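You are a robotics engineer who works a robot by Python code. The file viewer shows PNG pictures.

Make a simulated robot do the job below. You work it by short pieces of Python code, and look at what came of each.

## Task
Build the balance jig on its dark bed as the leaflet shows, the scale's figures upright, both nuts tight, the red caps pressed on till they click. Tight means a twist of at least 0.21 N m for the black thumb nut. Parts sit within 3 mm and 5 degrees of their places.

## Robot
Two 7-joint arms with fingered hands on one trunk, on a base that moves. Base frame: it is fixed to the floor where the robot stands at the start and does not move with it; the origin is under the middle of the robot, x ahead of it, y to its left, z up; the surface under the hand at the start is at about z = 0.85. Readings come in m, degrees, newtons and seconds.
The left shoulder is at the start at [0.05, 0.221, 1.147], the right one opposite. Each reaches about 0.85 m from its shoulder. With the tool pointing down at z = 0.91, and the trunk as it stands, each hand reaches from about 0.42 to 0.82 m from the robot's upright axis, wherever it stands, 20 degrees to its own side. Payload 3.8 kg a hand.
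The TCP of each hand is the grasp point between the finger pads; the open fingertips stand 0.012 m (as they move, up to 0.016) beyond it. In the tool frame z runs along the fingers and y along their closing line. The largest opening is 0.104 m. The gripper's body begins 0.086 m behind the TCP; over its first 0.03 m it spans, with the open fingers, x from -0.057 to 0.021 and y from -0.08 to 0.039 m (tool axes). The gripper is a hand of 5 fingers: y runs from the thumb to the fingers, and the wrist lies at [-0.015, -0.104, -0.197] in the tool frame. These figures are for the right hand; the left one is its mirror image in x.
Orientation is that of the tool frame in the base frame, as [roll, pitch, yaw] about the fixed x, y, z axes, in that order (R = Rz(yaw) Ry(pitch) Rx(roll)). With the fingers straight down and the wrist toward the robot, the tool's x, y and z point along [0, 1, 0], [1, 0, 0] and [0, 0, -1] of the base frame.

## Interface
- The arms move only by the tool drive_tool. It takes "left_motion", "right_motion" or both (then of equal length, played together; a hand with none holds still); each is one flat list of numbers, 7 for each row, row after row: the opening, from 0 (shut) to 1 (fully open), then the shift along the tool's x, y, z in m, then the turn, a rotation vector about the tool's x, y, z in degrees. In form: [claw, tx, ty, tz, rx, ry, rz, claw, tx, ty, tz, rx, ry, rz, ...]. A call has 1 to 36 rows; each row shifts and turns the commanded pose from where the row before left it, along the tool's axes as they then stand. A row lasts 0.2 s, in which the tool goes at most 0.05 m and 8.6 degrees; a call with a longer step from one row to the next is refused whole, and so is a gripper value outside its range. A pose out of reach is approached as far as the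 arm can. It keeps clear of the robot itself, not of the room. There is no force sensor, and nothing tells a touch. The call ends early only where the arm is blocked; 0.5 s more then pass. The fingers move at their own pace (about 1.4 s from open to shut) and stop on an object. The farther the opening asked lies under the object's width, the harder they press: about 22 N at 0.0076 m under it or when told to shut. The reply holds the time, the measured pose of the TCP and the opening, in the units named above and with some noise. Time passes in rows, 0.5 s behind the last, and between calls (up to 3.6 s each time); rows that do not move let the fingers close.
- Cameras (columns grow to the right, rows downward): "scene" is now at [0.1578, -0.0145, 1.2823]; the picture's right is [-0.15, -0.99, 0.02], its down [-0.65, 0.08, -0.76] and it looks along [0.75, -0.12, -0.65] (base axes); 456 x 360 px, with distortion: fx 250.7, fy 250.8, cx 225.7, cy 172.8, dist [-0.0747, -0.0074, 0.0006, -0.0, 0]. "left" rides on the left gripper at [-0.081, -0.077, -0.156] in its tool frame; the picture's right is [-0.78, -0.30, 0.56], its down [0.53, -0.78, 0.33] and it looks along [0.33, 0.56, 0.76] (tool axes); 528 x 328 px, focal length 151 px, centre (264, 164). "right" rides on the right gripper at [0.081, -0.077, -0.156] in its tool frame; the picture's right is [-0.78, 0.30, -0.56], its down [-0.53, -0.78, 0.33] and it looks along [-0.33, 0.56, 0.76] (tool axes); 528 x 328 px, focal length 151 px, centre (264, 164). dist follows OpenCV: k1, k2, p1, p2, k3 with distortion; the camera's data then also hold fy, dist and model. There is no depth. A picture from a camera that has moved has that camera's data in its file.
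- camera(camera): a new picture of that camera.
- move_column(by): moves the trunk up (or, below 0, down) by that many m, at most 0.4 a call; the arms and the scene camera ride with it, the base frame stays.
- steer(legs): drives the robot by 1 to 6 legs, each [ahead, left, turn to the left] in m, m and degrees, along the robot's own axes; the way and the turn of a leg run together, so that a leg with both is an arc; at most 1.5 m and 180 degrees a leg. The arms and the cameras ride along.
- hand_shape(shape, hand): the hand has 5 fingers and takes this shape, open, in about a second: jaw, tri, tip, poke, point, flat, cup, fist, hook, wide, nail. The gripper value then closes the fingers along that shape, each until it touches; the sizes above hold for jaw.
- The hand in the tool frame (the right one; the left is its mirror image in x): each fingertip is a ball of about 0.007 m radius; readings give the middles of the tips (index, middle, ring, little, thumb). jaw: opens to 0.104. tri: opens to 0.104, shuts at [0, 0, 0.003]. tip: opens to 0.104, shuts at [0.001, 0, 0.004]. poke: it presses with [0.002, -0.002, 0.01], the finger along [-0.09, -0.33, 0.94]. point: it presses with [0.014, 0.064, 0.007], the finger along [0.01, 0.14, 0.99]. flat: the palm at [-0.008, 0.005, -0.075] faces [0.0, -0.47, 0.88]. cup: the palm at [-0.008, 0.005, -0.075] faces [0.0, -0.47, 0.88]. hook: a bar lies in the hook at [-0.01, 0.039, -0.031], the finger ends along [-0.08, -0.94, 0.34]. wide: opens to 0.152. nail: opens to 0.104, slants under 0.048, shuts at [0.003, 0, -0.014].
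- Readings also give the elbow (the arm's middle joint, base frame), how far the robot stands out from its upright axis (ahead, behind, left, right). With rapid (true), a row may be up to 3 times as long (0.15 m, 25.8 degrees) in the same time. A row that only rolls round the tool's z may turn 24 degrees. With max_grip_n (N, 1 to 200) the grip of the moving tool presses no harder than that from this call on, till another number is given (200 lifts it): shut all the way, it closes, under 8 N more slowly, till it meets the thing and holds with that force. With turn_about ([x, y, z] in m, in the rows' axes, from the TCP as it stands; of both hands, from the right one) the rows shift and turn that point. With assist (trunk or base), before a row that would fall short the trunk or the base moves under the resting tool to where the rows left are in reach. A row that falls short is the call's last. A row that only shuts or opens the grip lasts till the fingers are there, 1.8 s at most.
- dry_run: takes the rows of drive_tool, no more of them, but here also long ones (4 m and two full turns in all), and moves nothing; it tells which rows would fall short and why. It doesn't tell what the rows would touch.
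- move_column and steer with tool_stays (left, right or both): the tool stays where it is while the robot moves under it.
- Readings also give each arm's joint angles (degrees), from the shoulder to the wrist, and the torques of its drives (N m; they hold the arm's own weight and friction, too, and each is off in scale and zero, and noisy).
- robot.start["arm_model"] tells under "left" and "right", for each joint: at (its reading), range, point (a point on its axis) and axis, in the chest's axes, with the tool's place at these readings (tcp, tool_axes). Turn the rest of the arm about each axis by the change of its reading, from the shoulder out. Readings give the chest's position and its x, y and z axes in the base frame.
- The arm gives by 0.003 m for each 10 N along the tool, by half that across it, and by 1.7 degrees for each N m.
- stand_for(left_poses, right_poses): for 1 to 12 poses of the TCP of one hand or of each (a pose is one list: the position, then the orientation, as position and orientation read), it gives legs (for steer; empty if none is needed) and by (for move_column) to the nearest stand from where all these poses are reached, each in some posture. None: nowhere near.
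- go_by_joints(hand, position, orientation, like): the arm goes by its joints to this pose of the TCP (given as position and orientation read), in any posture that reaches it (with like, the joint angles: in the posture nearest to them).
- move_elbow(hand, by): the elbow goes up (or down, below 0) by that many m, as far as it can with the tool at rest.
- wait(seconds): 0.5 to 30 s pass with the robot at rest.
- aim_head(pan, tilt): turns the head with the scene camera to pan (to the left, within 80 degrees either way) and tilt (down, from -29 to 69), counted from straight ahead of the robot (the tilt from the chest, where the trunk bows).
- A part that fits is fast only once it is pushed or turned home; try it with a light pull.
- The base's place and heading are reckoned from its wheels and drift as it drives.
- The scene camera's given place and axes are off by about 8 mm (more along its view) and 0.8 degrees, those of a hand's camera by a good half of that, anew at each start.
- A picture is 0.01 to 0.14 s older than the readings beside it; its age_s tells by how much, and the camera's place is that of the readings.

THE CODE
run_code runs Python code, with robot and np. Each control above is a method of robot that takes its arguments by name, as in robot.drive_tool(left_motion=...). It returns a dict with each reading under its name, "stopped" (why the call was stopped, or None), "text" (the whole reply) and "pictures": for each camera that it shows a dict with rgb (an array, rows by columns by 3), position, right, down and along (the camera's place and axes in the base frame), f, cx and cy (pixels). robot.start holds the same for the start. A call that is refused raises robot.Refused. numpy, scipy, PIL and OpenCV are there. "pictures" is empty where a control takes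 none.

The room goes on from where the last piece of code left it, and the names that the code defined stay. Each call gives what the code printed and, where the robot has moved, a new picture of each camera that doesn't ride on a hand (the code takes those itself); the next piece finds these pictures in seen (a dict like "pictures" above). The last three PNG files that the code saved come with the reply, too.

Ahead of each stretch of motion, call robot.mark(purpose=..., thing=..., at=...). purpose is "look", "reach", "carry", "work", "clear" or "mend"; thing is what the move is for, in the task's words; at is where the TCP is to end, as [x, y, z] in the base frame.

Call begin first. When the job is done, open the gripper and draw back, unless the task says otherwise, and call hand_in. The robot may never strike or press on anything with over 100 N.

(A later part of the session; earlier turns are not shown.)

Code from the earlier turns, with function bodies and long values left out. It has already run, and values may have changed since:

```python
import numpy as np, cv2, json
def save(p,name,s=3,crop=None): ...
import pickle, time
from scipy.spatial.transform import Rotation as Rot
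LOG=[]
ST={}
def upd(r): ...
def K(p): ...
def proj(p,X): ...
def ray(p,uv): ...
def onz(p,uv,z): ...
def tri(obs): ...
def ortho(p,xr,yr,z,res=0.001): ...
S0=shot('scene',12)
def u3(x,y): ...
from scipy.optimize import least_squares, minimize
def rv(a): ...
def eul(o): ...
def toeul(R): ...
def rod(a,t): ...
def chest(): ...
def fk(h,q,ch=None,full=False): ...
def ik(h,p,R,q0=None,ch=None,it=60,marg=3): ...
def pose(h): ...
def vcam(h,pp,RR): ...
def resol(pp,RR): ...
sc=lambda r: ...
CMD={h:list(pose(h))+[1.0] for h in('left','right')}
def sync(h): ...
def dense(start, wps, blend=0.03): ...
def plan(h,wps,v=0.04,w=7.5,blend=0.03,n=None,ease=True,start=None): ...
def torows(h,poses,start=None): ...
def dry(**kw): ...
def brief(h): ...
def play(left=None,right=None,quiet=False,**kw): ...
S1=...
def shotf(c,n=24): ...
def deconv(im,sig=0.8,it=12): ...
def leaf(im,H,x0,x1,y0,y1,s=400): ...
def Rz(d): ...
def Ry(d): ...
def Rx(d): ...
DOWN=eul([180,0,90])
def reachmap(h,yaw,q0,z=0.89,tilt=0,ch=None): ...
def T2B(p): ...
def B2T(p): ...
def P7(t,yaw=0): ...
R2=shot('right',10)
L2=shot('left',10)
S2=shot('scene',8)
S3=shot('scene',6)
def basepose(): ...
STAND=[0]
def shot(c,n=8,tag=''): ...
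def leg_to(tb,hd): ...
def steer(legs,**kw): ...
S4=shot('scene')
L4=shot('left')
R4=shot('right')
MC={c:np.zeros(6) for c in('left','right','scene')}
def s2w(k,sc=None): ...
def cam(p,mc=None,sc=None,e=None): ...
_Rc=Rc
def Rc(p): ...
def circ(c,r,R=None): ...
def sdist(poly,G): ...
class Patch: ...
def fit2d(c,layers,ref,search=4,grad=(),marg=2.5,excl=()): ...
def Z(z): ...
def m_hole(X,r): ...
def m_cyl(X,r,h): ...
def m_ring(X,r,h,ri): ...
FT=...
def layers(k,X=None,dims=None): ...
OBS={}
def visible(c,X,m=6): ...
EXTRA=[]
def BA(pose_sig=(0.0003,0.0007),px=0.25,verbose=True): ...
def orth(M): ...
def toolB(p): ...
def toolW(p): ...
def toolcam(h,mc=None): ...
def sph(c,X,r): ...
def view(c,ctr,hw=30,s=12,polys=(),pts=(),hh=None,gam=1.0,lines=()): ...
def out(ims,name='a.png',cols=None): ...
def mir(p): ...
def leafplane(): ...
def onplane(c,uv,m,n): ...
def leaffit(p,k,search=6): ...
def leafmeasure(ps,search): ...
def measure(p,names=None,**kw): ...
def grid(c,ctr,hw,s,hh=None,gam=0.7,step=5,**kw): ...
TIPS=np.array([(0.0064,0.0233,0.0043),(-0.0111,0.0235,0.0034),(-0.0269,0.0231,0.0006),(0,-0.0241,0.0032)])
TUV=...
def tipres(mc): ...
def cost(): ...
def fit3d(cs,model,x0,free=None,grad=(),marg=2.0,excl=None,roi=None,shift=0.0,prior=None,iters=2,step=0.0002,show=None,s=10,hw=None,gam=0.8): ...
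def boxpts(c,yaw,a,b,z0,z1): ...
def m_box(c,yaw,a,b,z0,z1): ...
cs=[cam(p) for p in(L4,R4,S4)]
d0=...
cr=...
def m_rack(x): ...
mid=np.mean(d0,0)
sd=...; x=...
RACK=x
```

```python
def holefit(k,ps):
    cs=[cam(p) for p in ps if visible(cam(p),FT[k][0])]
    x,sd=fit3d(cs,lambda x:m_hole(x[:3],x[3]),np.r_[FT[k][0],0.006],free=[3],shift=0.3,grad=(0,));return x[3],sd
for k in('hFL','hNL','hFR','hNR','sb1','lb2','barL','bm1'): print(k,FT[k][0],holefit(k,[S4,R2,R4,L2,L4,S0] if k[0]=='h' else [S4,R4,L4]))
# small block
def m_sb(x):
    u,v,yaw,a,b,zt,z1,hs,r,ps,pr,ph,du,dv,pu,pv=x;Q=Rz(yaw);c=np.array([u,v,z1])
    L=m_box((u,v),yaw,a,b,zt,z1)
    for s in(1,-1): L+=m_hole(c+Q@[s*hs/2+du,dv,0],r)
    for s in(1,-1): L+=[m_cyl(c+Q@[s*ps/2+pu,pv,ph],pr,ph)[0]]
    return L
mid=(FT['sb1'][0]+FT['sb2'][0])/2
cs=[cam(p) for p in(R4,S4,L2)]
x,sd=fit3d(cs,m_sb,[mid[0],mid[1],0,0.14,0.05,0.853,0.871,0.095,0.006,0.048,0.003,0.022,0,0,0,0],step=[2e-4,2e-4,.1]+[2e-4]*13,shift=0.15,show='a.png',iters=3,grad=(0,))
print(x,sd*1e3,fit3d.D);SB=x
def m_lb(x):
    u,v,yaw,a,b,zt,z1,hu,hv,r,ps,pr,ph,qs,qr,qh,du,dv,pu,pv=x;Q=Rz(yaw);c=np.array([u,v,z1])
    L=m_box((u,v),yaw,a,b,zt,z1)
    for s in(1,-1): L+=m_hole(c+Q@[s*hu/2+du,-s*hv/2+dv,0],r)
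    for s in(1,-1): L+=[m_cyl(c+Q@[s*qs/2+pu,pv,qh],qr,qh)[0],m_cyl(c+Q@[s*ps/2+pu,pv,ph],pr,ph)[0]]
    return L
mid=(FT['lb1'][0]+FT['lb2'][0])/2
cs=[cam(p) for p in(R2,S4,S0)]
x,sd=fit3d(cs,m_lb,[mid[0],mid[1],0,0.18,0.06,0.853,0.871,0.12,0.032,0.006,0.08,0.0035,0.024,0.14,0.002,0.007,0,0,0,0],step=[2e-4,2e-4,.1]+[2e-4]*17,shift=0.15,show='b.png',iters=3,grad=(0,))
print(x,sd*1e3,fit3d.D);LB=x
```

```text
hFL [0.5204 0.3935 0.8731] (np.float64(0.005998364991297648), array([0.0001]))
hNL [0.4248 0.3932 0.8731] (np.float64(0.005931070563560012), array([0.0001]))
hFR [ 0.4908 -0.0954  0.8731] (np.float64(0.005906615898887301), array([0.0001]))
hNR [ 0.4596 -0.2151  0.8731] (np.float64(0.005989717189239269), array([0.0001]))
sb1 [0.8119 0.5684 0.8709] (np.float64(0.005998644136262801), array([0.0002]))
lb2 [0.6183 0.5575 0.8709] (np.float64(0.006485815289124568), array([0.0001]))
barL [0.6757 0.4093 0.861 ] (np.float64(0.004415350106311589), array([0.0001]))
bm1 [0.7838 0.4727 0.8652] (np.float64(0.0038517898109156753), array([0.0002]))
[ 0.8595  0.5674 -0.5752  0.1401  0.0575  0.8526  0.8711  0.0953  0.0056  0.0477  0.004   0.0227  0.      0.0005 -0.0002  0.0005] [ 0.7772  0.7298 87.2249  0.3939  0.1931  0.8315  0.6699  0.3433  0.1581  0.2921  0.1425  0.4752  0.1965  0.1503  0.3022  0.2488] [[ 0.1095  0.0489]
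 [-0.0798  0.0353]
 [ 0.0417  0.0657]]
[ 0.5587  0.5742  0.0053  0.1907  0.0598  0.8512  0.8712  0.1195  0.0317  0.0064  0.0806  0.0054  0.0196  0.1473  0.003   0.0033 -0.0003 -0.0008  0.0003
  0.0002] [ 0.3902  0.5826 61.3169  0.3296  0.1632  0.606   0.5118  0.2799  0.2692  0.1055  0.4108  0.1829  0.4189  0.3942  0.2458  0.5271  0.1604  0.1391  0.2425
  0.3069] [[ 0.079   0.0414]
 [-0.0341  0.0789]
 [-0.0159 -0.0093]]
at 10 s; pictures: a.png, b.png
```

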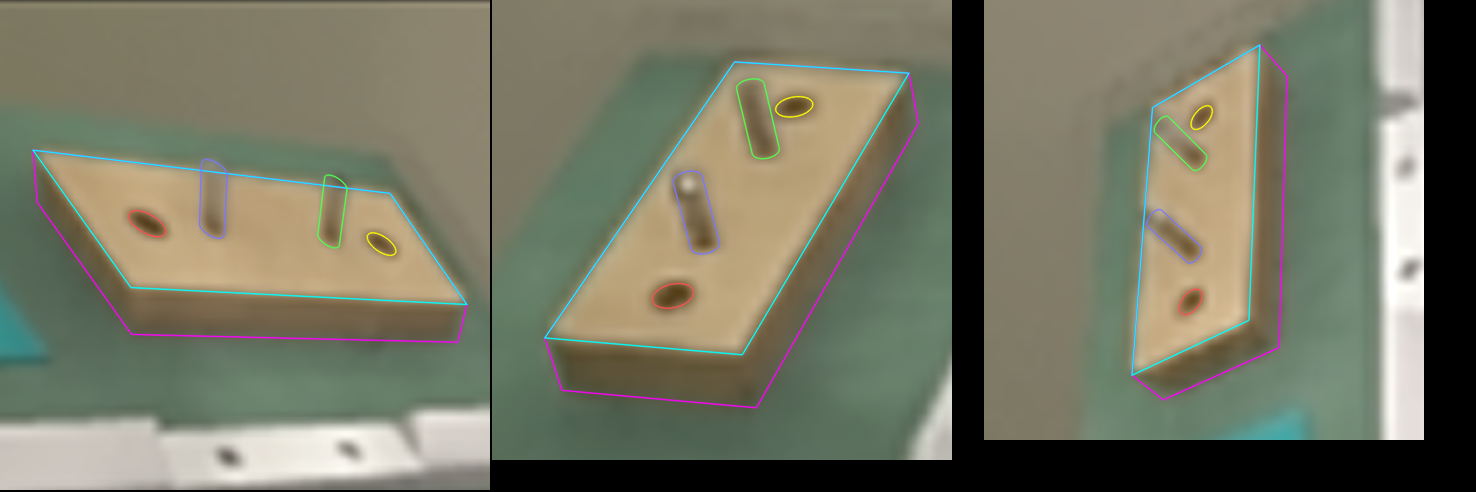

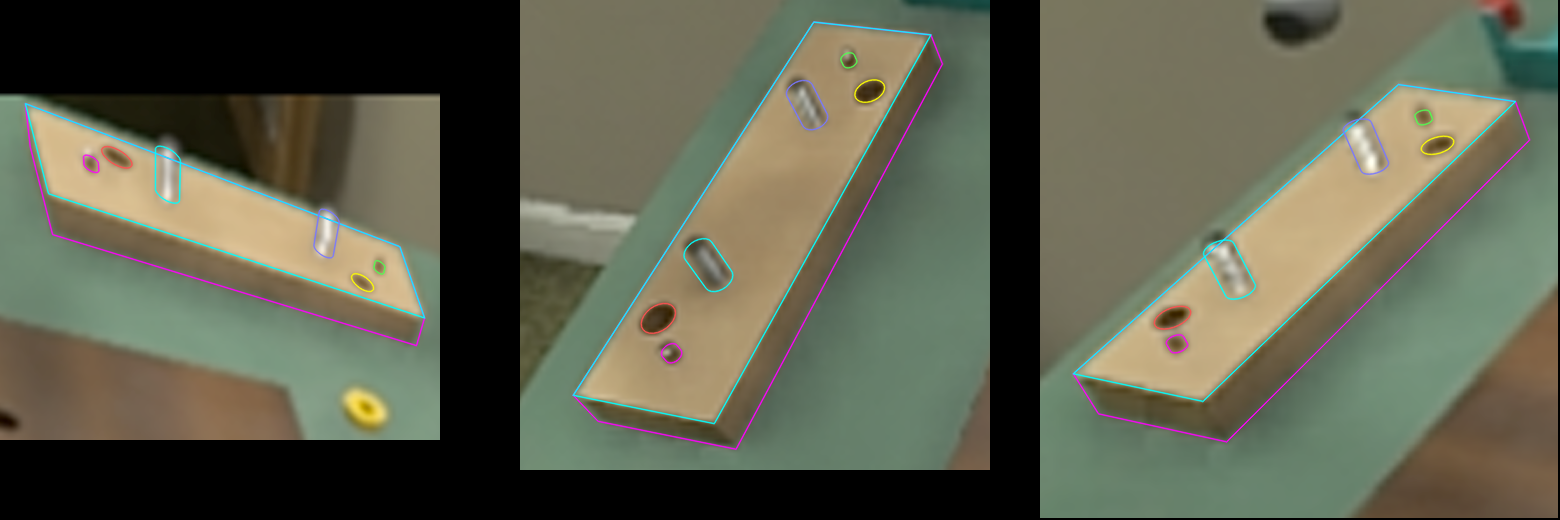

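```python
c=cam(S4);print('skirting foot',onz(c,[u3(90,708),u3(195,728)],0),'top',onz(c,[u3(80,680),u3(210,701)],0.08))
print('table far edge',onz(cam(L4),[u3(760,470),u3(1000,285),u3(1380,5)],0.853),onz(cam(R4),[u3(575,70),u3(750,330),u3(835,445)],0.853))
pw,Rw=toolW(R4)
for a,b in[((1048,383),(264.3,175)),((1049,347),(270,164)),((1052,303),(282,152)),((1080,235),(314,139)),((1120,432),(255.2,213)),((1153,398),(259,219)),((1180,345),(286,226))]:
    X,e=tri([(cam(S4),u3(*a)),(cam(R4),b)]);print(Rw.T@(X-pw),e)
def W2B(p,R=None):
    A,t=s2w(STAND[0]);q=A.T@(np.array(p,float)-t)
    return q if R is None else (q,A.T@R)
def B2W(p,R=None):
    A,t=s2w(STAND[0]);q=A@np.array(p,float)+t
    return q if R is None else (q,A@R)
def dowel(i): return np.array([RACK[0],RACK[1],RACK[9]])+Rz(RACK[2])@[(i-2.5)*RACK[7],0,0]
def reach_ok(h,p,R,q0=None):
    q,e=ik(h,*W2B(p,R),q0,marg=1);return q.round(),round(e*1e3,1)
for i in(3,4):
    for yaw in(0,-20,-40): print(i,yaw,reach_ok('left',dowel(i),Rz(yaw)@DOWN))
for i in(1,2):
    for yaw in(0,20,35): print(i,yaw,reach_ok('right',dowel(i),Rz(yaw)@DOWN))
out([grid(S4,(375,105),50,8,step=10)])
```

```text
skirting foot [[0.9666 1.6719 0.    ]
 [0.9651 1.3975 0.    ]] top [[0.9834 1.6586 0.08  ]
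 [0.9864 1.3338 0.08  ]]
table far edge [[ 0.9536  0.5369  0.853 ]
 [ 0.9631  0.238   0.853 ]
 [ 0.9626 -0.0522  0.853 ]] [[0.969  0.6373 0.853 ]
 [0.9596 0.2904 0.853 ]
 [0.9661 0.124  0.853 ]]
[0.0061 0.0236 0.0024] [array([0.7, 0.4]), array([-0.1, -1. ])]
[ 0.0148  0.0241 -0.0216] [array([0.1, 0.1]), array([-0. , -0.1])]
[ 0.0181  0.0279 -0.0453] [array([0.1, 0.1]), array([ 0. , -0.3])]
[ 0.0102  0.0314 -0.0789] [array([0. , 0.1]), array([ 0. , -0.1])]
[ 0.0002 -0.0255  0.0024] [array([0.1, 0. ]), array([-0.1, -0.2])]
[ 0.0092 -0.0395 -0.0286] [array([-1.3, -0.2]), array([0.7, 1.8])]
[ 0.0028 -0.0406 -0.0558] [array([ 1.2, -0. ]), array([-1.1, -1.9])]
3 0 (array([ 71.,  21., -50.,  64.,  35., -70.,  31.]), np.float64(0.0))
3 -20 (array([ 71.,  22., -48.,  60.,  49., -64.,   5.]), np.float64(0.0))
3 -40 (array([ 74.,  20., -45.,  49.,  64., -65., -26.]), np.float64(0.1))
4 0 (array([ 80.,   9., -50.,  37.,  37., -60.,  21.]), np.float64(0.2))
4 -20 (array([ 82.,   8., -46.,  28.,  53., -57., -10.]), np.float64(0.2))
4 -40 (array([ 84.,   9., -48.,  24.,  69., -59., -38.]), np.float64(15.1))
1 0 (array([  84.,   -9.,  -80.,   56., -142.,   76., -113.]), np.float64(0.0))
1 20 (array([  83.,   -3.,  -78.,   61., -136.,   66., -133.]), np.float64(0.0))
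1 35 (array([  82.,   -1.,  -76.,   60., -127.,   60., -153.]), np.float64(0.0))
2 0 (array([  87.,  -21.,  -77.,   28., -139.,   65., -125.]), np.float64(0.0))
2 20 (array([  85.,  -13.,  -75.,   37., -131.,   58., -146.]), np.float64(0.0))
2 35 (array([  85.,  -11.,  -73.,   36., -121.,   54., -168.]), np.float64(0.0))
at 10 s; pictures: a.png
```

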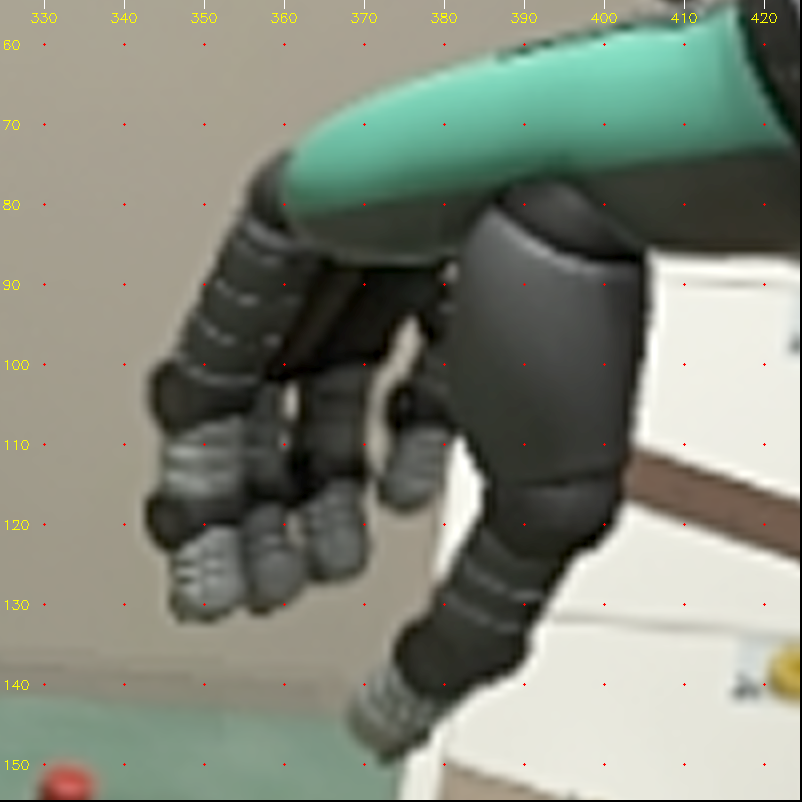

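```python
def curB(h):
    p=robot.camera(camera=h)['pictures'][h];p['cam']=h;return toolB(p)
def cur(h): return B2W(*curB(h))
def sync(h):
    p,R=curB(h);CMD[h][0]=p;CMD[h][1]=R
def cmdW(h): return B2W(CMD[h][0],CMD[h][1])
def planW(h,wps,**kw):
    o=[]
    for x in wps:
        x=list(x)+[None]*(3-len(x));p=W2B(x[0]);R=None if x[1] is None else W2B(x[0],x[1])[1];o.append((p,R,x[2]))
    return plan(h,o,**kw)
def brief(h):
    p,R=cur(h);cp,cR=cmdW(h)
    print(h,'W',p,'yaw/tilt',np.degrees(Rot.from_matrix(R@DOWN.T).as_rotvec()).round(1),'w',ST[h+'_width'],'| err mm',((p-cp)*1e3).round(1),'deg',np.degrees(Rot.from_matrix(R@cR.T).as_rotvec()).round(1),'q',np.round(ST[h+'_joint angles']).astype(int))
def mark(purpose,thing,at): robot.mark(purpose=purpose,thing=thing,at=[float(v) for v in W2B(at)])
def check(**M):
    n=max(len(x) for x in M.values());M={h:list(ps)+[ps[-1]]*(n-len(ps)) for h,ps in M.items()}
    if n>36: idx=np.unique(np.linspace(0,n-1,36).round().astype(int));M={h:[ps[i] for i in idx] for h,ps in M.items()}
    t=robot.dry_run(**{h+'_motion':torows(h,ps) for h,ps in M.items()})['text']
    if 'every row' not in t: print(t);return False
    return True
def go(left=None,right=None,resync=True,chk=True,pk={},**kw):
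    M={}
    for h,w in(('left',left),('right',right)):
        if w is not None:
            if resync: sync(h)
            M[h]=planW(h,w,**pk)
    if len(M)==2:
        n=max(len(x) for x in M.values())
        for h,w in(('left',left),('right',right)): M[h]=planW(h,w,**{**pk,'n':n})
    if chk and not check(**M): raise Exception('out of reach')
    return play(**M,**kw)
def hold(h,g,n=1,**kw):
    return play(**{h:[(CMD[h][0],CMD[h][1],g)]*n},**kw)
def tips(h): return np.array(ST[h+'_fingertips'])
def sg(h): return -1 if h=='left' else 1
def dowel_off(h): return np.array([-0.0024*sg(h),0.0016,-0.0015])   # dowel top in the tool frame
R=Rz(-3)@DOWN;pg=dowel(3)-R@dowel_off('left')
mark('reach','dowel',pg)
go(left=[(pg+Z(0.07),R,0.28),(pg+Z(0.03),R,0.28)],pk=dict(blend=0.04))
L5=shot('left');S5=shot('scene');R5=shot('right')
def showd(ps,X,hw=30,s=8,extra=[]):
    ims=[]
    for p in ps:
        c=cam(p);ims.append(view(c,proj(c,X)[0],hw,s,[l for i in(1,2,3,4) for l in m_cyl(dowel(i),0.006,0.024)][::2]+extra,gam=0.8))
    out(ims)
showd([L5,S5,R5],dowel(3)+Z(0.012))
```

```text
left W [0.8626 0.3996 0.9152] yaw/tilt [-0.1 -0.1 -2.8] w 0.029 | err mm [-1.7  1.3  1.4] deg [-0.1 -0.1  0.2] q [ 72  21 -48  66  37 -73  27]
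at 13 s; pictures: scene, a.png
```

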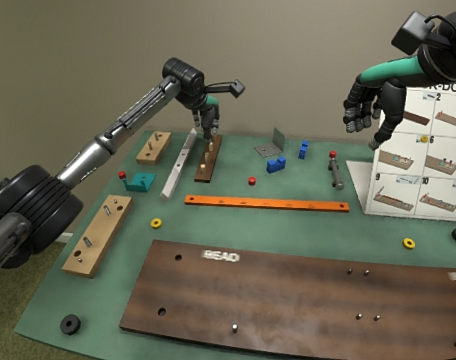

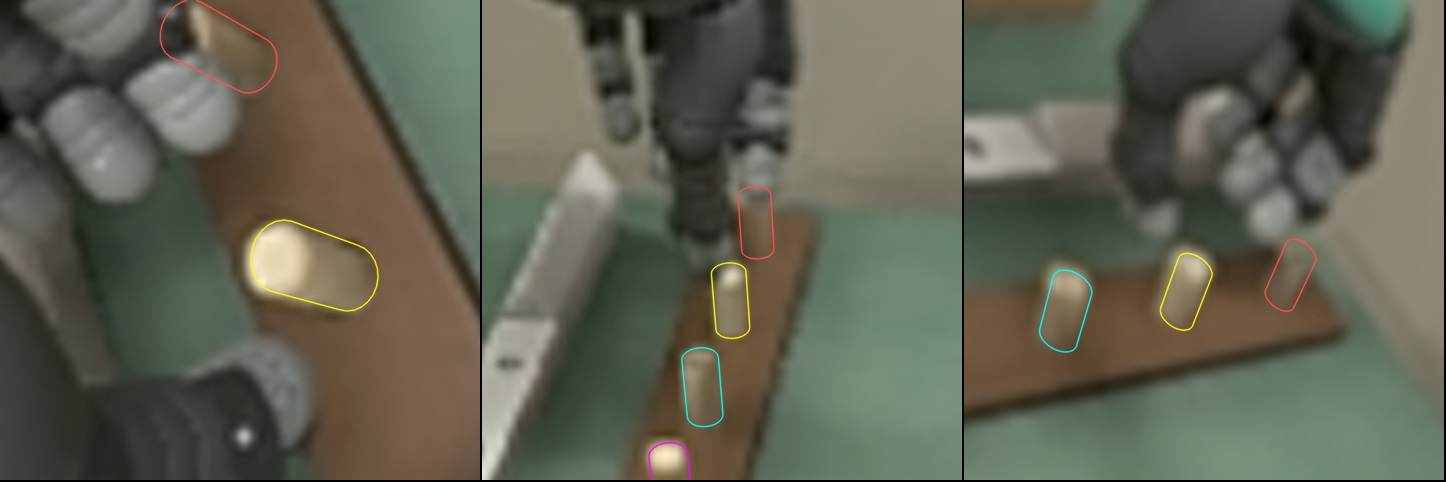

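```python
t0=time.time()
for p in(L5,S5,R5): measure(p,search=1,qmax=0.4)
leafmeasure([S5,R5],1)
BA();print(time.time()-t0)
def m_dow(x): 
    X=x[:3];r=x[3];return [np.vstack([circ(X-Z(0.001),r),circ(X-Z(x[2]-x[4]),r)]),circ(X,r-0.001)]
x,sd=fit3d([cam(p) for p in(L5,L4,R4,R5,S4,S5)],m_dow,np.r_[dowel(3),0.006,0.861],shift=0.12,show='a.png',s=14,grad=(0,),marg=1.5)
print(x,sd*1e3,fit3d.D,dowel(3));D3=x[:3]
```

```text
12 left  red1(0.2,-0.1|0.54)X sb1(0.1,0.0|0.40) bm1(-0.2,0.3|0.39)
13 scene  hFL(0.1,-0.1|0.25) hNL(0.2,-0.2|0.51)X yel1(-0.0,0.0|0.23) yel2(-0.0,-0.1|0.25) red1(-0.0,0.1|0.27) red2(-0.1,0.1|0.32) red3(-0.4,0.0|0.36) nut1(-0.1,0.3|0.27) barL(0.1,0.1|0.25) barR(-0.0,0.0|0.25) sb1(-0.1,0.0|0.21) sb2(0.0,-0.0|0.36) lb2(-0.0,0.1|0.35) lb1(-0.1,0.1|0.42)X bm1(-0.1,0.1|0.22) bm2(-0.1,0.1|0.32)
14 right  hFL(-0.7,0.2|0.27) yel1(-0.6,-0.1|0.18) yel2(0.5,-0.2|0.14) red1(-0.1,0.1|0.37) red2(-0.7,-0.1|0.22) nut2(0.5,-0.3|0.25) barL(-0.3,-0.0|0.20) barR(0.3,-0.2|0.15) sb1(-0.5,-0.3|0.17) sb2(-0.6,-0.4|0.23) lb2(-0.7,-0.2|0.35) bm1(-0.4,-0.2|0.22) bm2(-0.5,-0.2|0.25)
13 scene  lf_y(-0.2,-0.1|0.97) lf_10(-0.1,0.1|0.98) lf_9(-0.0,-0.1|0.97) lf_5(4.6,-0.0|0.38) lf_6(-0.3,-0.0|0.96) lf_1(-2.0,1.0|0.00)
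14 right  lf_y(0.4,-0.3|0.97) lf_k(0.5,2.2|0.62) lf_r(0.3,-0.3|0.99) lf_10(0.3,-0.3|0.97) lf_6(-0.0,-0.4|0.89) lf_n(0.4,-0.3|0.99)
left [ 5.  -2.8 10.2] [-0.08  0.1   0.18] +- [0.5 0.6 0.8] [0.1  0.09 0.07]
right [ 0.7 -0.1  8.7] [-0.16 -0.28  0.13] +- [0.5 0.4 0.5] [0.06 0.07 0.06]
scene [ -1.8   6.3 -15.5] [-0.4  -0.37 -0.17] +- [0.8 0.9 0.6] [0.07 0.06 0.05]
{0: ([0.0, 0.0], np.float64(0.0)), 1: ([-1.6, -7.4], np.float64(-0.85))}
n 218 median 0.092 bad []
4.329011917114258
[0.8659 0.4012 0.8861 0.0065 0.8623] [0.3028 0.2368 0.4396 0.0738 0.7688] [[-0.1944 -0.0487]
 [ 0.1546 -0.1218]
 [-0.1282 -0.0494]
 [-0.0826 -0.0111]
 [ 0.0143  0.0923]
 [ 0.172   0.1225]] [0.866  0.4006 0.8853]
at 13 s; pictures: a.png
```

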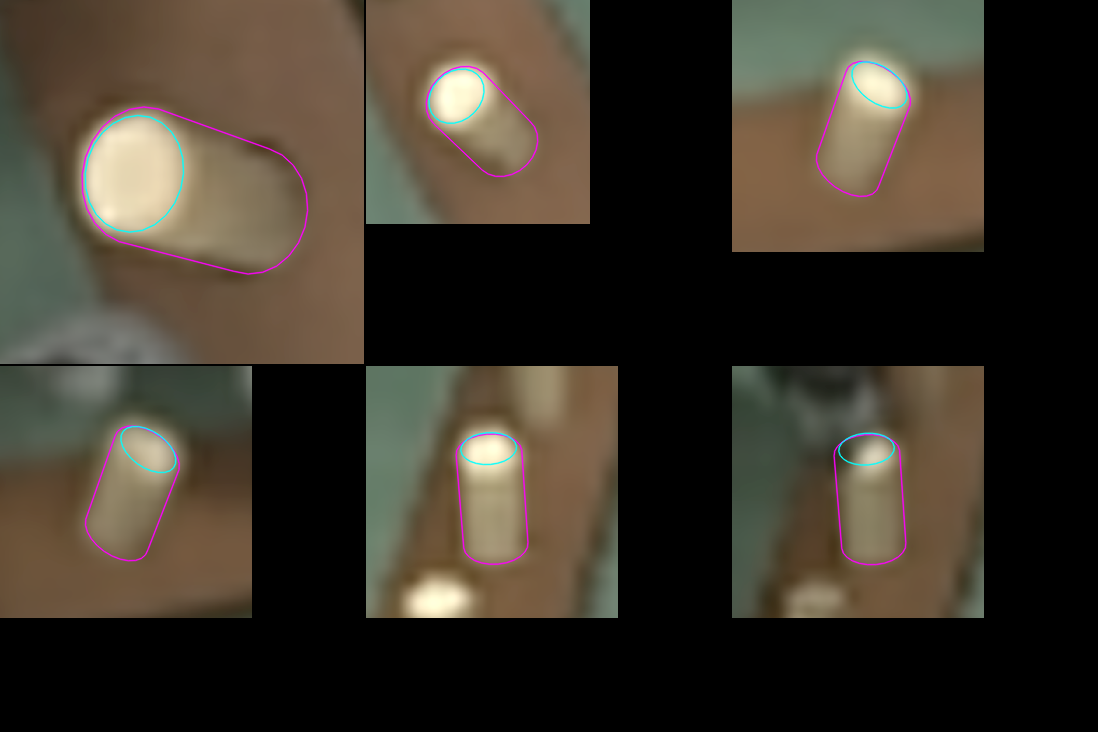

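```python
for a,b in((R4,R5),(S4,S5),(S0,S1),(S1,S2)):
    print((b['position']-a['position'])*1e3,np.degrees(Rot.from_matrix(_Rc(b)@_Rc(a).T).as_rotvec()),'e',(np.r_[b['e'][:3]*1e3,np.degrees(b['e'][3:])]).round(2))
    print([ (k[1],(OBS[(b['id'],k[1])]-v).round(2).tolist()) for k,v in OBS.items() if k[0]==a['id'] and (b['id'],k[1]) in OBS][:8])
print(ST['robot x, y, heading'],ST['chest position'],S4['st']['robot x, y, heading'],S4['st']['chest position'])
```

```text
[-1.3 -1.3  0.6] [-0.0919  0.0624  0.1851] e [ 0.03 -0.03 -0.27  0.01 -0.   -0.07]
[('hFL', [0.72, -0.49]), ('yel1', [0.4, -0.13]), ('red1', [0.01, -0.13]), ('barL', [0.25, -0.04]), ('sb1', [0.05, 0.05]), ('sb2', [0.0, 0.02]), ('lb2', [0.8, -0.0]), ('yel2', [0.03, -0.59])]
[-1.2 -0.5  0.2] [ 0.0165 -0.0592  0.0073] e [-0.01  0.03  0.02 -0.   -0.   -0.01]
[('hFL', [-0.13, -0.42]), ('yel1', [-0.07, -0.2]), ('yel2', [-0.5, -0.27]), ('red1', [-0.21, -0.03]), ('barL', [-0.05, -0.14]), ('barR', [-0.3, -0.13]), ('nut1', [-0.03, -0.46]), ('lb2', [0.06, -0.16])]
[-0.2 -0.2  0.1] [ 0.0085 -0.0169  0.0005] e [-0.06 -0.03  0.03 -0.   -0.   -0.  ]
[('hFL', [0.02, 0.1]), ('hNL', [-0.04, 0.11]), ('hFR', [-0.07, 0.03]), ('hNR', [-0.04, -0.03]), ('yel1', [-0.01, 0.05]), ('yel2', [-0.07, 0.07]), ('red1', [-0.05, 0.06]), ('barR', [-0.12, 0.0])]
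[ 0.8  0.2 -1.9] [-0.0117  0.113  -0.0038] e [ 0.02  0.01  0.01 -0.   -0.    0.01]
[('hFL', [-0.24, -0.92]), ('hNL', [-0.3, -0.81]), ('hFR', [0.41, -0.72]), ('hNR', [0.67, -0.55]), ('yel1', [-0.31, -0.88]), ('yel2', [0.26, -0.71]), ('red1', [-0.02, -0.93]), ('nut1', [-0.44, -0.79])]
[0.237, 0.1792, -19.1] [0.2483, 0.1765, 1.1503] [0.2373, 0.1793, -19.1] [0.2499, 0.1765, 1.1518]
at 13 s; pictures: none, as the robot has not moved
```

```python
R=Rz(-3)@DOWN;pg=D3-R@dowel_off('left')
brief('left')
go(left=[(pg,R,0.28)],pk=dict(v=0.012))
L6=shot('left')
hold('left',0.0,1,max_grip_n=22)
print(tips('left'))
L7=shot('left');R7=shot('right');S7=shot('scene')
showd([L6,L7,R7],dowel(3)+Z(0.0))
```

```text
left W [0.8627 0.3995 0.9152] yaw/tilt [-0.1 -0.1 -2.8] w 0.029 | err mm [-1.7  1.3  1.4] deg [-0.1 -0.1  0.2] q [ 72  21 -48  66  37 -73  27]
left W [0.8641 0.3997 0.8842] yaw/tilt [-0.1 -0.1 -3. ] w 0.029 | err mm [-0.1  0.8 -0.4] deg [-0.1 -0.1  0. ] q [ 70  21 -50  64  37 -68  28]
left W [0.8645 0.3996 0.8843] yaw/tilt [-0.1 -0.2 -3. ] w 0.0029 | err mm [ 0.4  0.7 -0.3] deg [-0.1 -0.2  0. ] q [ 70  21 -50  64  37 -68  28]
[[-0.0057  0.0049  0.0027]
 [ 0.0119  0.012   0.0048]
 [ 0.0263  0.0038 -0.0001]
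 [ 0.0433  0.0054 -0.0118]
 [-0.0009 -0.0033  0.0014]]
at 16 s; pictures: scene, a.png
```

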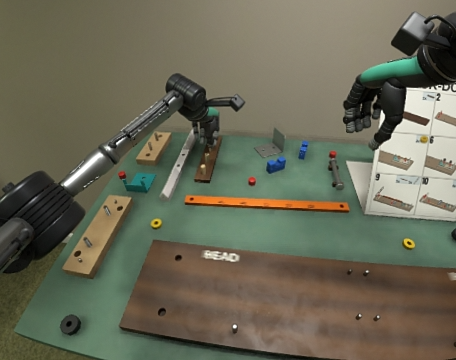

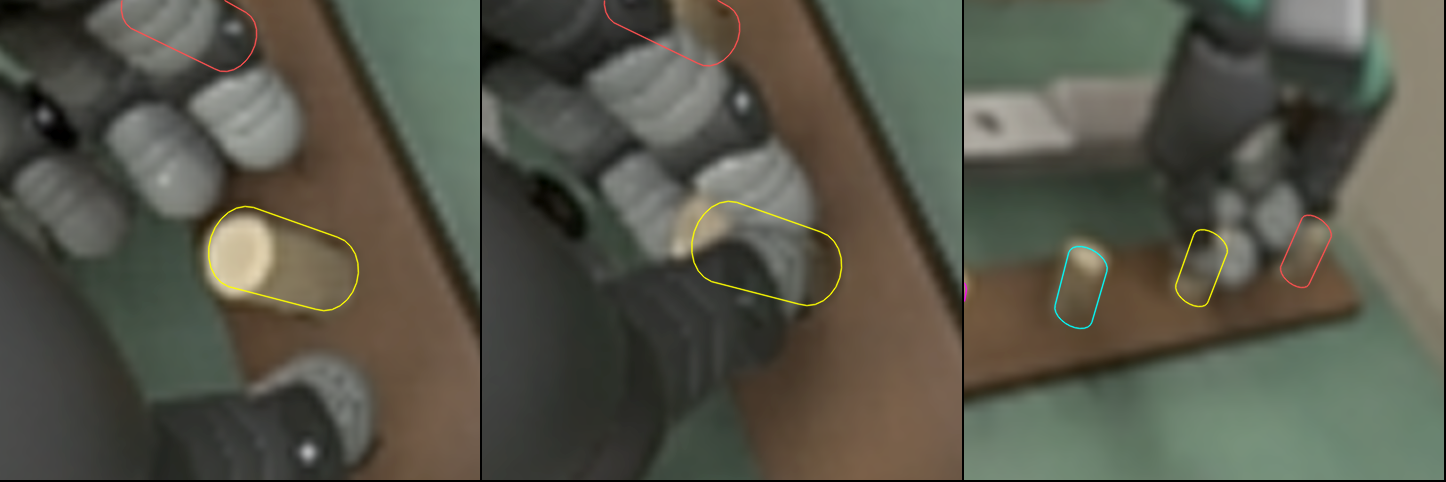

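```python
L8=shot('left',16);R8=shot('right',16);S8=shot('scene',16)
def tipsW(p):
    h=p['cam'];pw,Rw=toolW(p);return pw+np.array(p['st'][h+'_fingertips'])@Rw.T
ims=[]
for p in(L8,R8,S8):
    c=cam(p);ims.append(view(c,proj(c,D3)[0],20,14,gam=0.7))
for p in(L8,R8,S8):
    c=cam(p);ims.append(view(c,proj(c,D3)[0],20,14,[sph(c,t,0.007) for t in tipsW(L8)]+[m_cyl(D3,0.006,0.024)[0]],gam=0.7))
out(ims,cols=3)
out([view(cam(p),proj(cam(p),D3)[0],70,6,m_rack(RACK)[:2],gam=0.7) for p in(L6,L8)],'b.png')
```

```text
at 16 s; pictures: a.png, b.png
```

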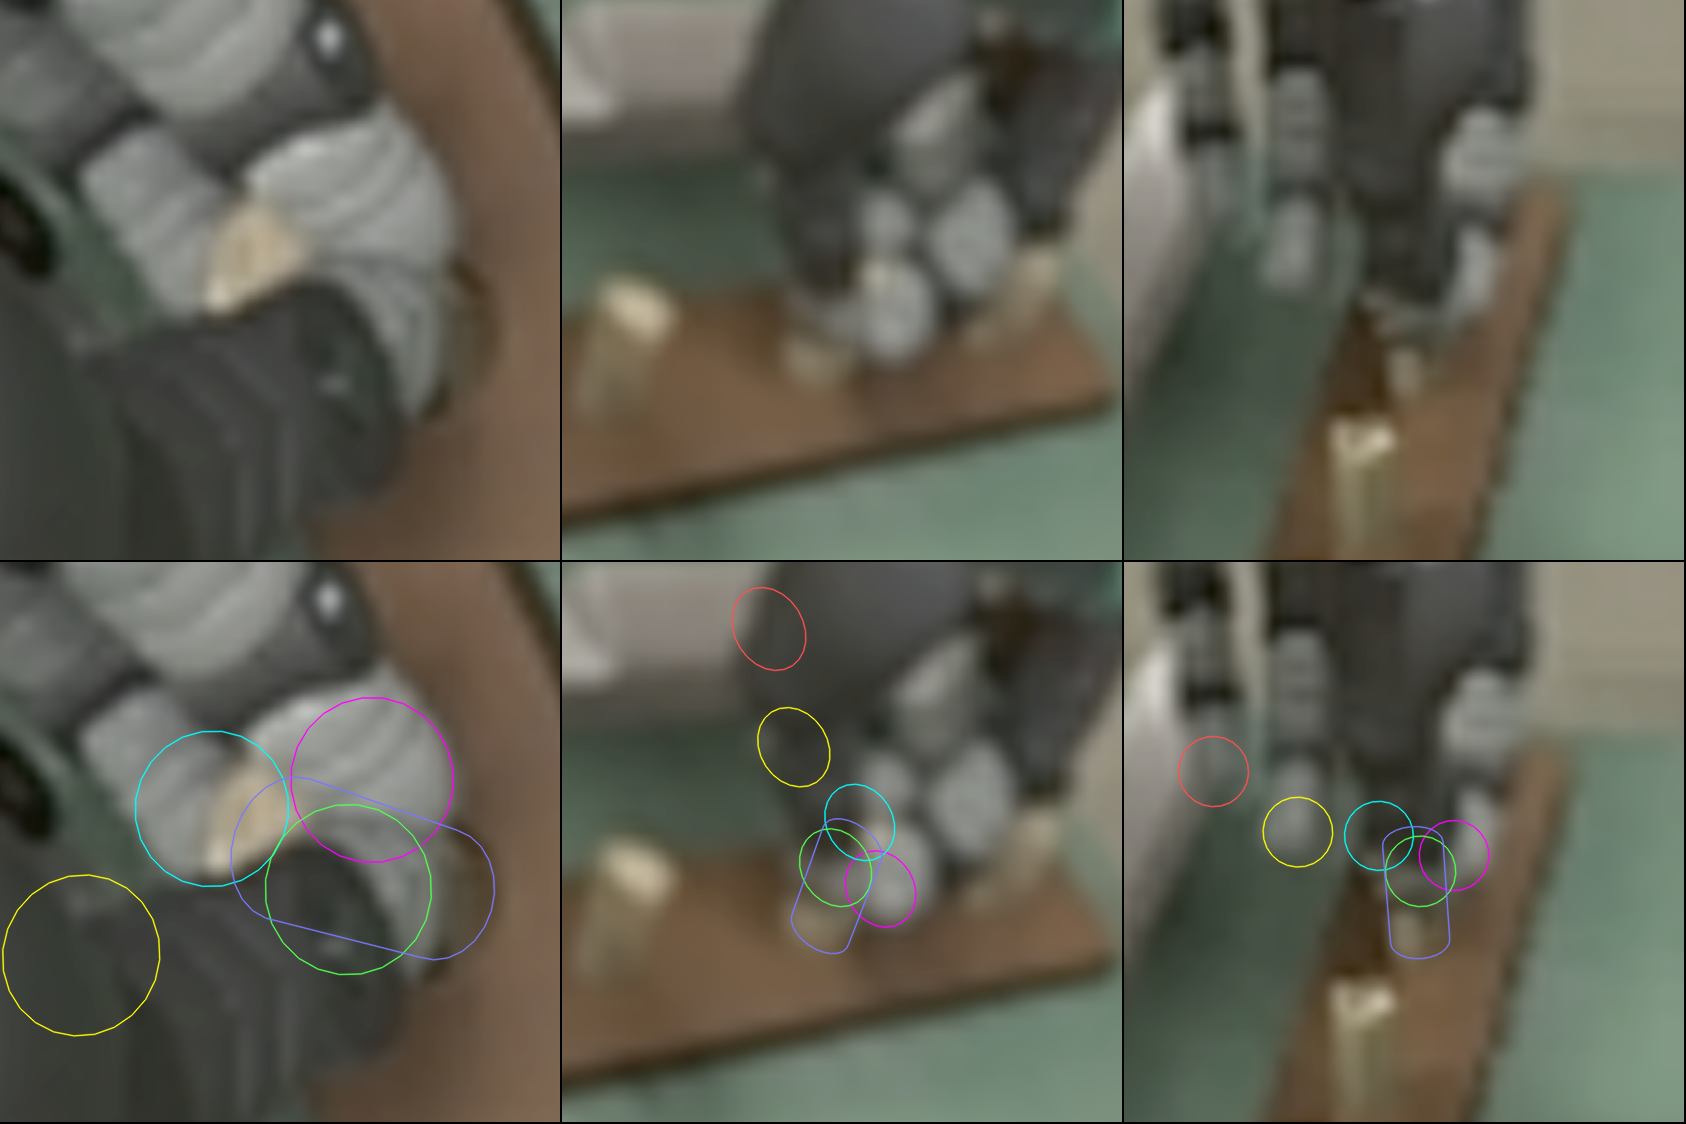

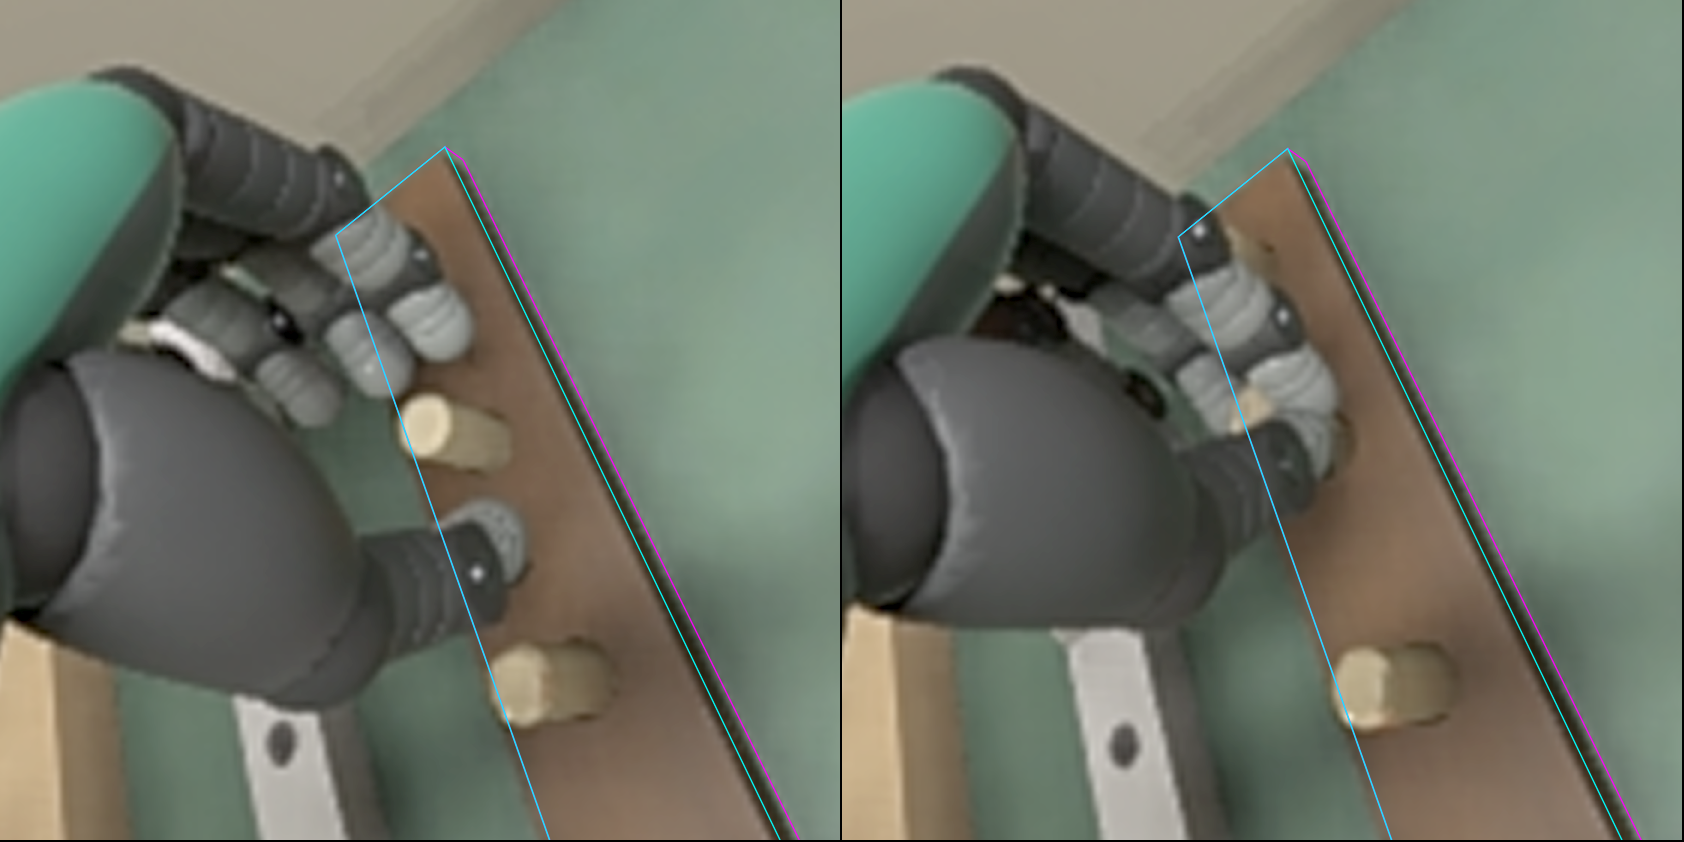

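```python
p,R=cmdW('left')
mark('carry','dowel',p+Z(0.05))
go(left=[(p+Z(0.016),R,0)],resync=False,pk=dict(v=0.006))
L9=shot('left')
c=cam(L9);x,sd=fit3d([c],lambda x:m_dow(x),np.r_[dowel(2),0.006,0.861],free=[0,1],marg=1.5);print(x[:3]-dowel(2))
assert np.linalg.norm(x[:3]-dowel(2))<0.003
go(left=[(p+Z(0.05),R,0)],resync=False,pk=dict(v=0.02))
print(tips('left'))
L9=shot('left',16);R9=shot('right',16);S9=shot('scene',16)
X=toolW(L9)[0]-Z(0.01)
out([view(cam(p),proj(cam(p),X)[0],20,14,gam=0.7) for p in(L9,R9,S9)])
```

```text
left W [0.8648 0.3981 0.8995] yaw/tilt [-0.2 -0.1 -2.9] w 0.0016 | err mm [ 0.7 -0.8 -1.1] deg [-0.2 -0.1  0.1] q [ 72  21 -49  64  37 -70  27]
[-0.001  -0.0003  0.    ]
left W [0.8661 0.3991 0.9347] yaw/tilt [-0.  -0.2 -2.9] w 0.0015 | err mm [1.9 0.2 0.1] deg [-0.  -0.2  0.1] q [ 74  21 -48  65  38 -74  27]
[[-0.0057  0.0009  0.0014]
 [ 0.0105  0.0128  0.0056]
 [ 0.027   0.0033 -0.0002]
 [ 0.0425  0.0048 -0.0118]
 [ 0.0001 -0.0051  0.0017]]
at 18 s; pictures: scene, a.png
```

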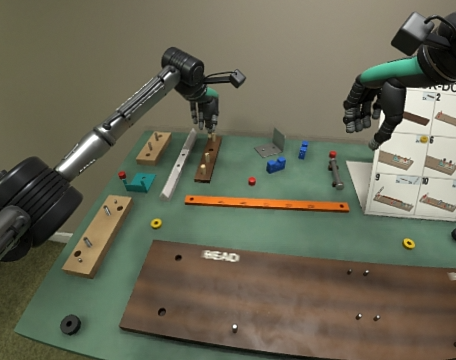

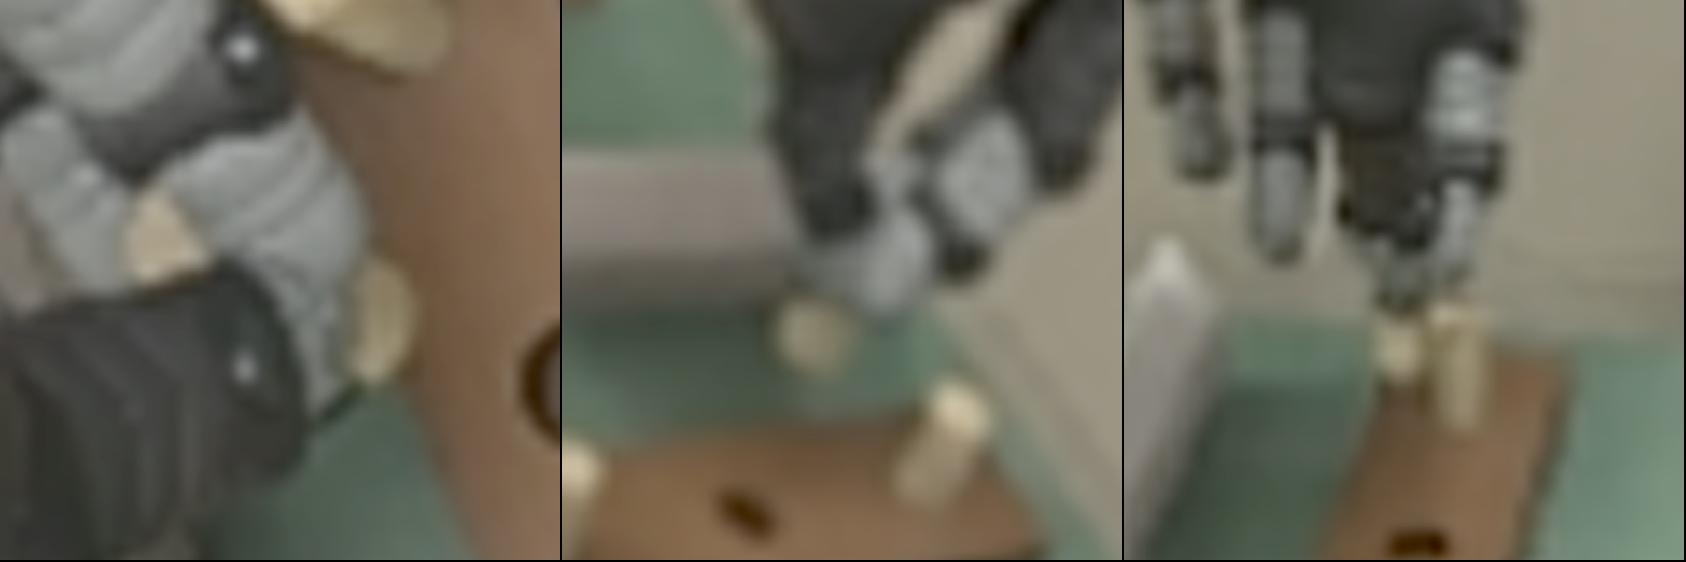

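```python
def cr(p,X,xy,hw=20,s=14,hh=None):
    c0=proj(cam(p),X)[0];return np.array([round(c0[0]-hw)+(xy[0]+.5)/s-.5,round(c0[1]-(hh or hw))+(xy[1]+.5)/s-.5])
B_,e=tri([(cam(L9),cr(L9,X,(366,321))),(cam(R9),cr(R9,X,(815-562,350))),(cam(S9),cr(S9,X,(1400-1124,372)))])
pw,Rw=toolW(L9);print(Rw.T@(B_-pw),e)
def m_dowT(pw,Rw,x,r=0.0062):
    # x: bottom centre in the tool frame, lean about tool x and y (deg), length
    Q=Rw@Rx(x[3])@Ry(x[4]);b=pw+Rw@x[:3];a=Q[:,2];L=x[5]
    return [np.vstack([circ(b,r-0.0012,Q),circ(b-a*0.0015,r,Q),circ(b-a*(L-0.0015),r,Q),circ(b-a*L,r-0.0012,Q)]),circ(b-a*L,r-0.001,Q)]
x=np.r_[Rw.T@(B_-pw),0,0,0.032]
ims=[]
for xx in(x,x+[0,0,0,8,0,0]):
  ims+=[view(cam(p),proj(cam(p),X)[0],20,14,m_dowT(pw,Rw,xx),gam=0.7) for p in(L9,R9,S9)]
out(ims,cols=3)
```

```text
[0.0044 0.0022 0.031 ] [array([-0.2, -0.1]), array([-0.2,  0.5]), array([-0.1, -0.4])]
at 18 s; pictures: a.png
```

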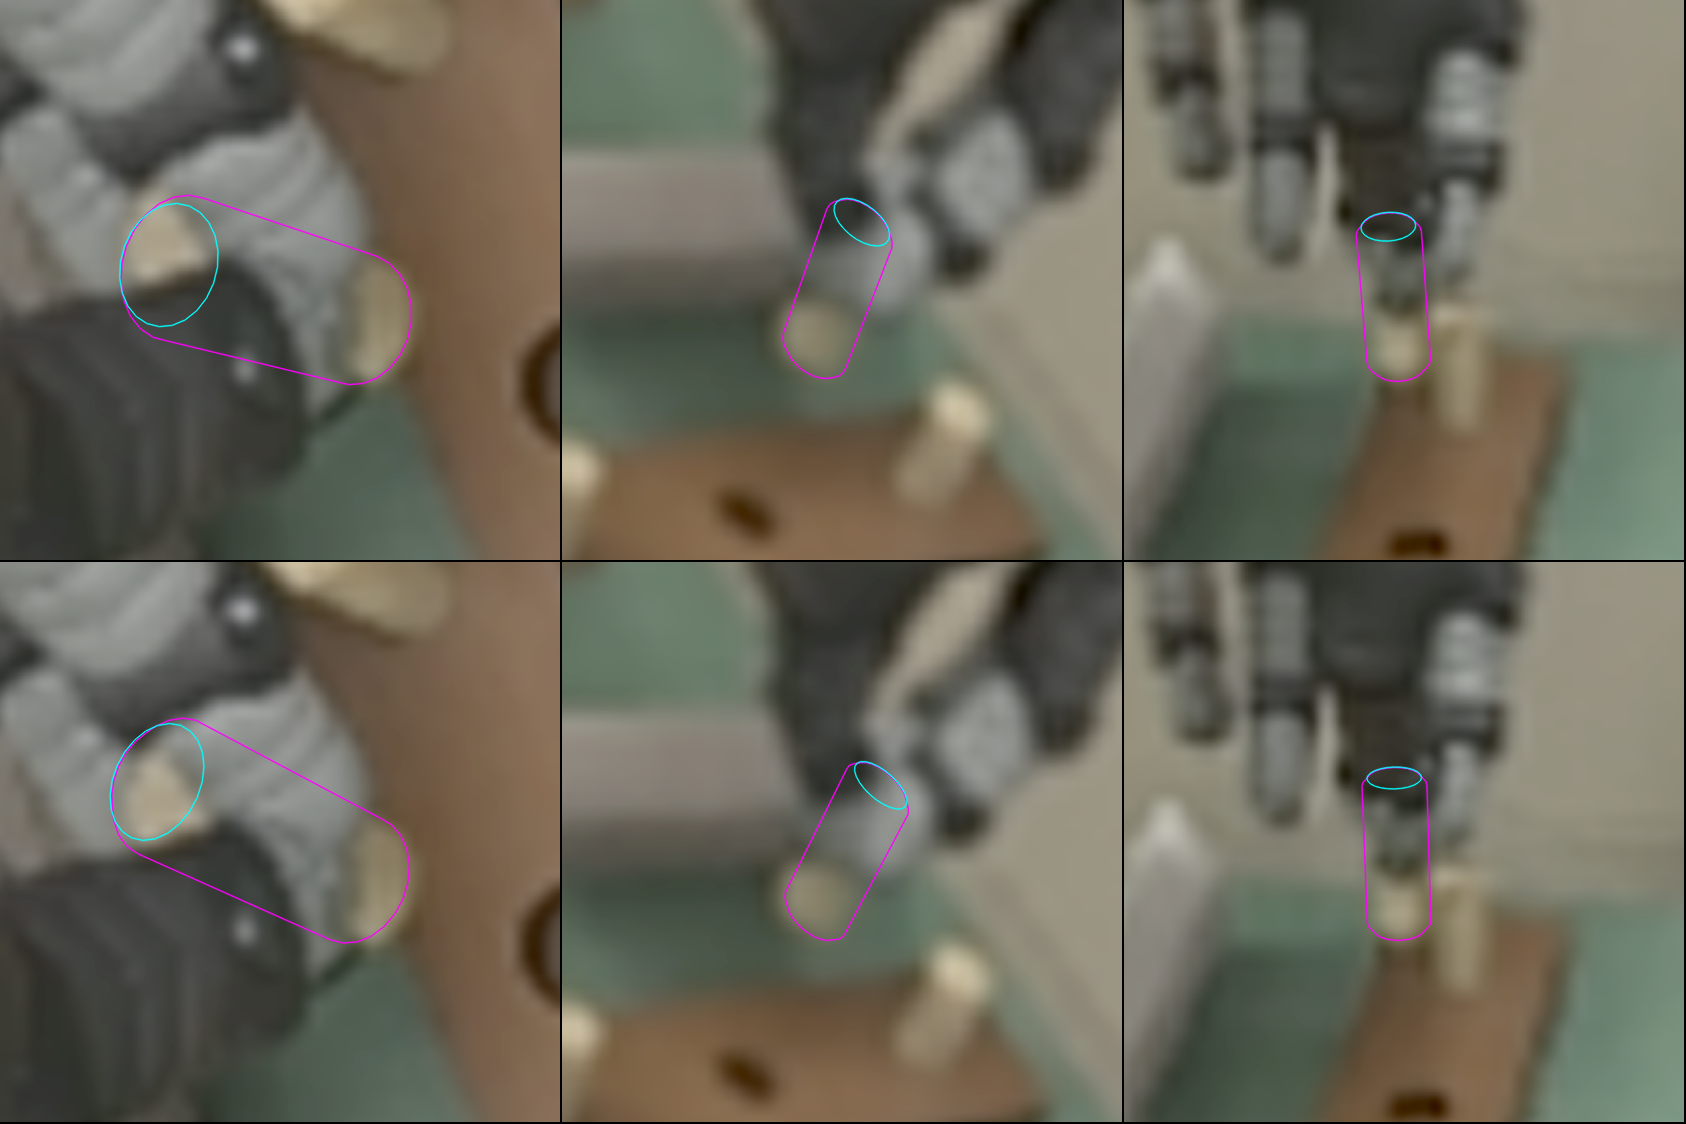

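```python
DL=np.r_[0.0044,0.0022,0.031]
RACK[1]+=0.0005;RACK[9]=0.886
Rr=Rz(15)@DOWN;pg=dowel(1)-Rr@dowel_off('right')
mark('reach','dowel',pg)
go(left=[((0.82,0.50,0.99),),((0.72,0.63,1.0),DOWN)],right=[(pg+[-0.02,-0.07,0.09],Rr,0.28),(pg+Z(0.06),Rr,0.28),(pg+Z(0.028),Rr,0.28)],pk=dict(blend=0.05))
```

```text
left W [0.7212 0.6291 1.0002] yaw/tilt [ 0.1  0.1 -0.2] w 0.001 | err mm [ 1.2 -0.9  0.2] deg [ 0.1  0.1 -0.2] q [ 55  65 -27 100  62 -80  20]
right W [0.7645 0.4024 0.9127] yaw/tilt [-0.2  0.1 15.1] w 0.0305 | err mm [ 0.4 -0.1  0.2] deg [-0.2  0.   0.1] q [  91   -4  -85   60 -129   68 -125]
at 21 s; pictures: scene
```

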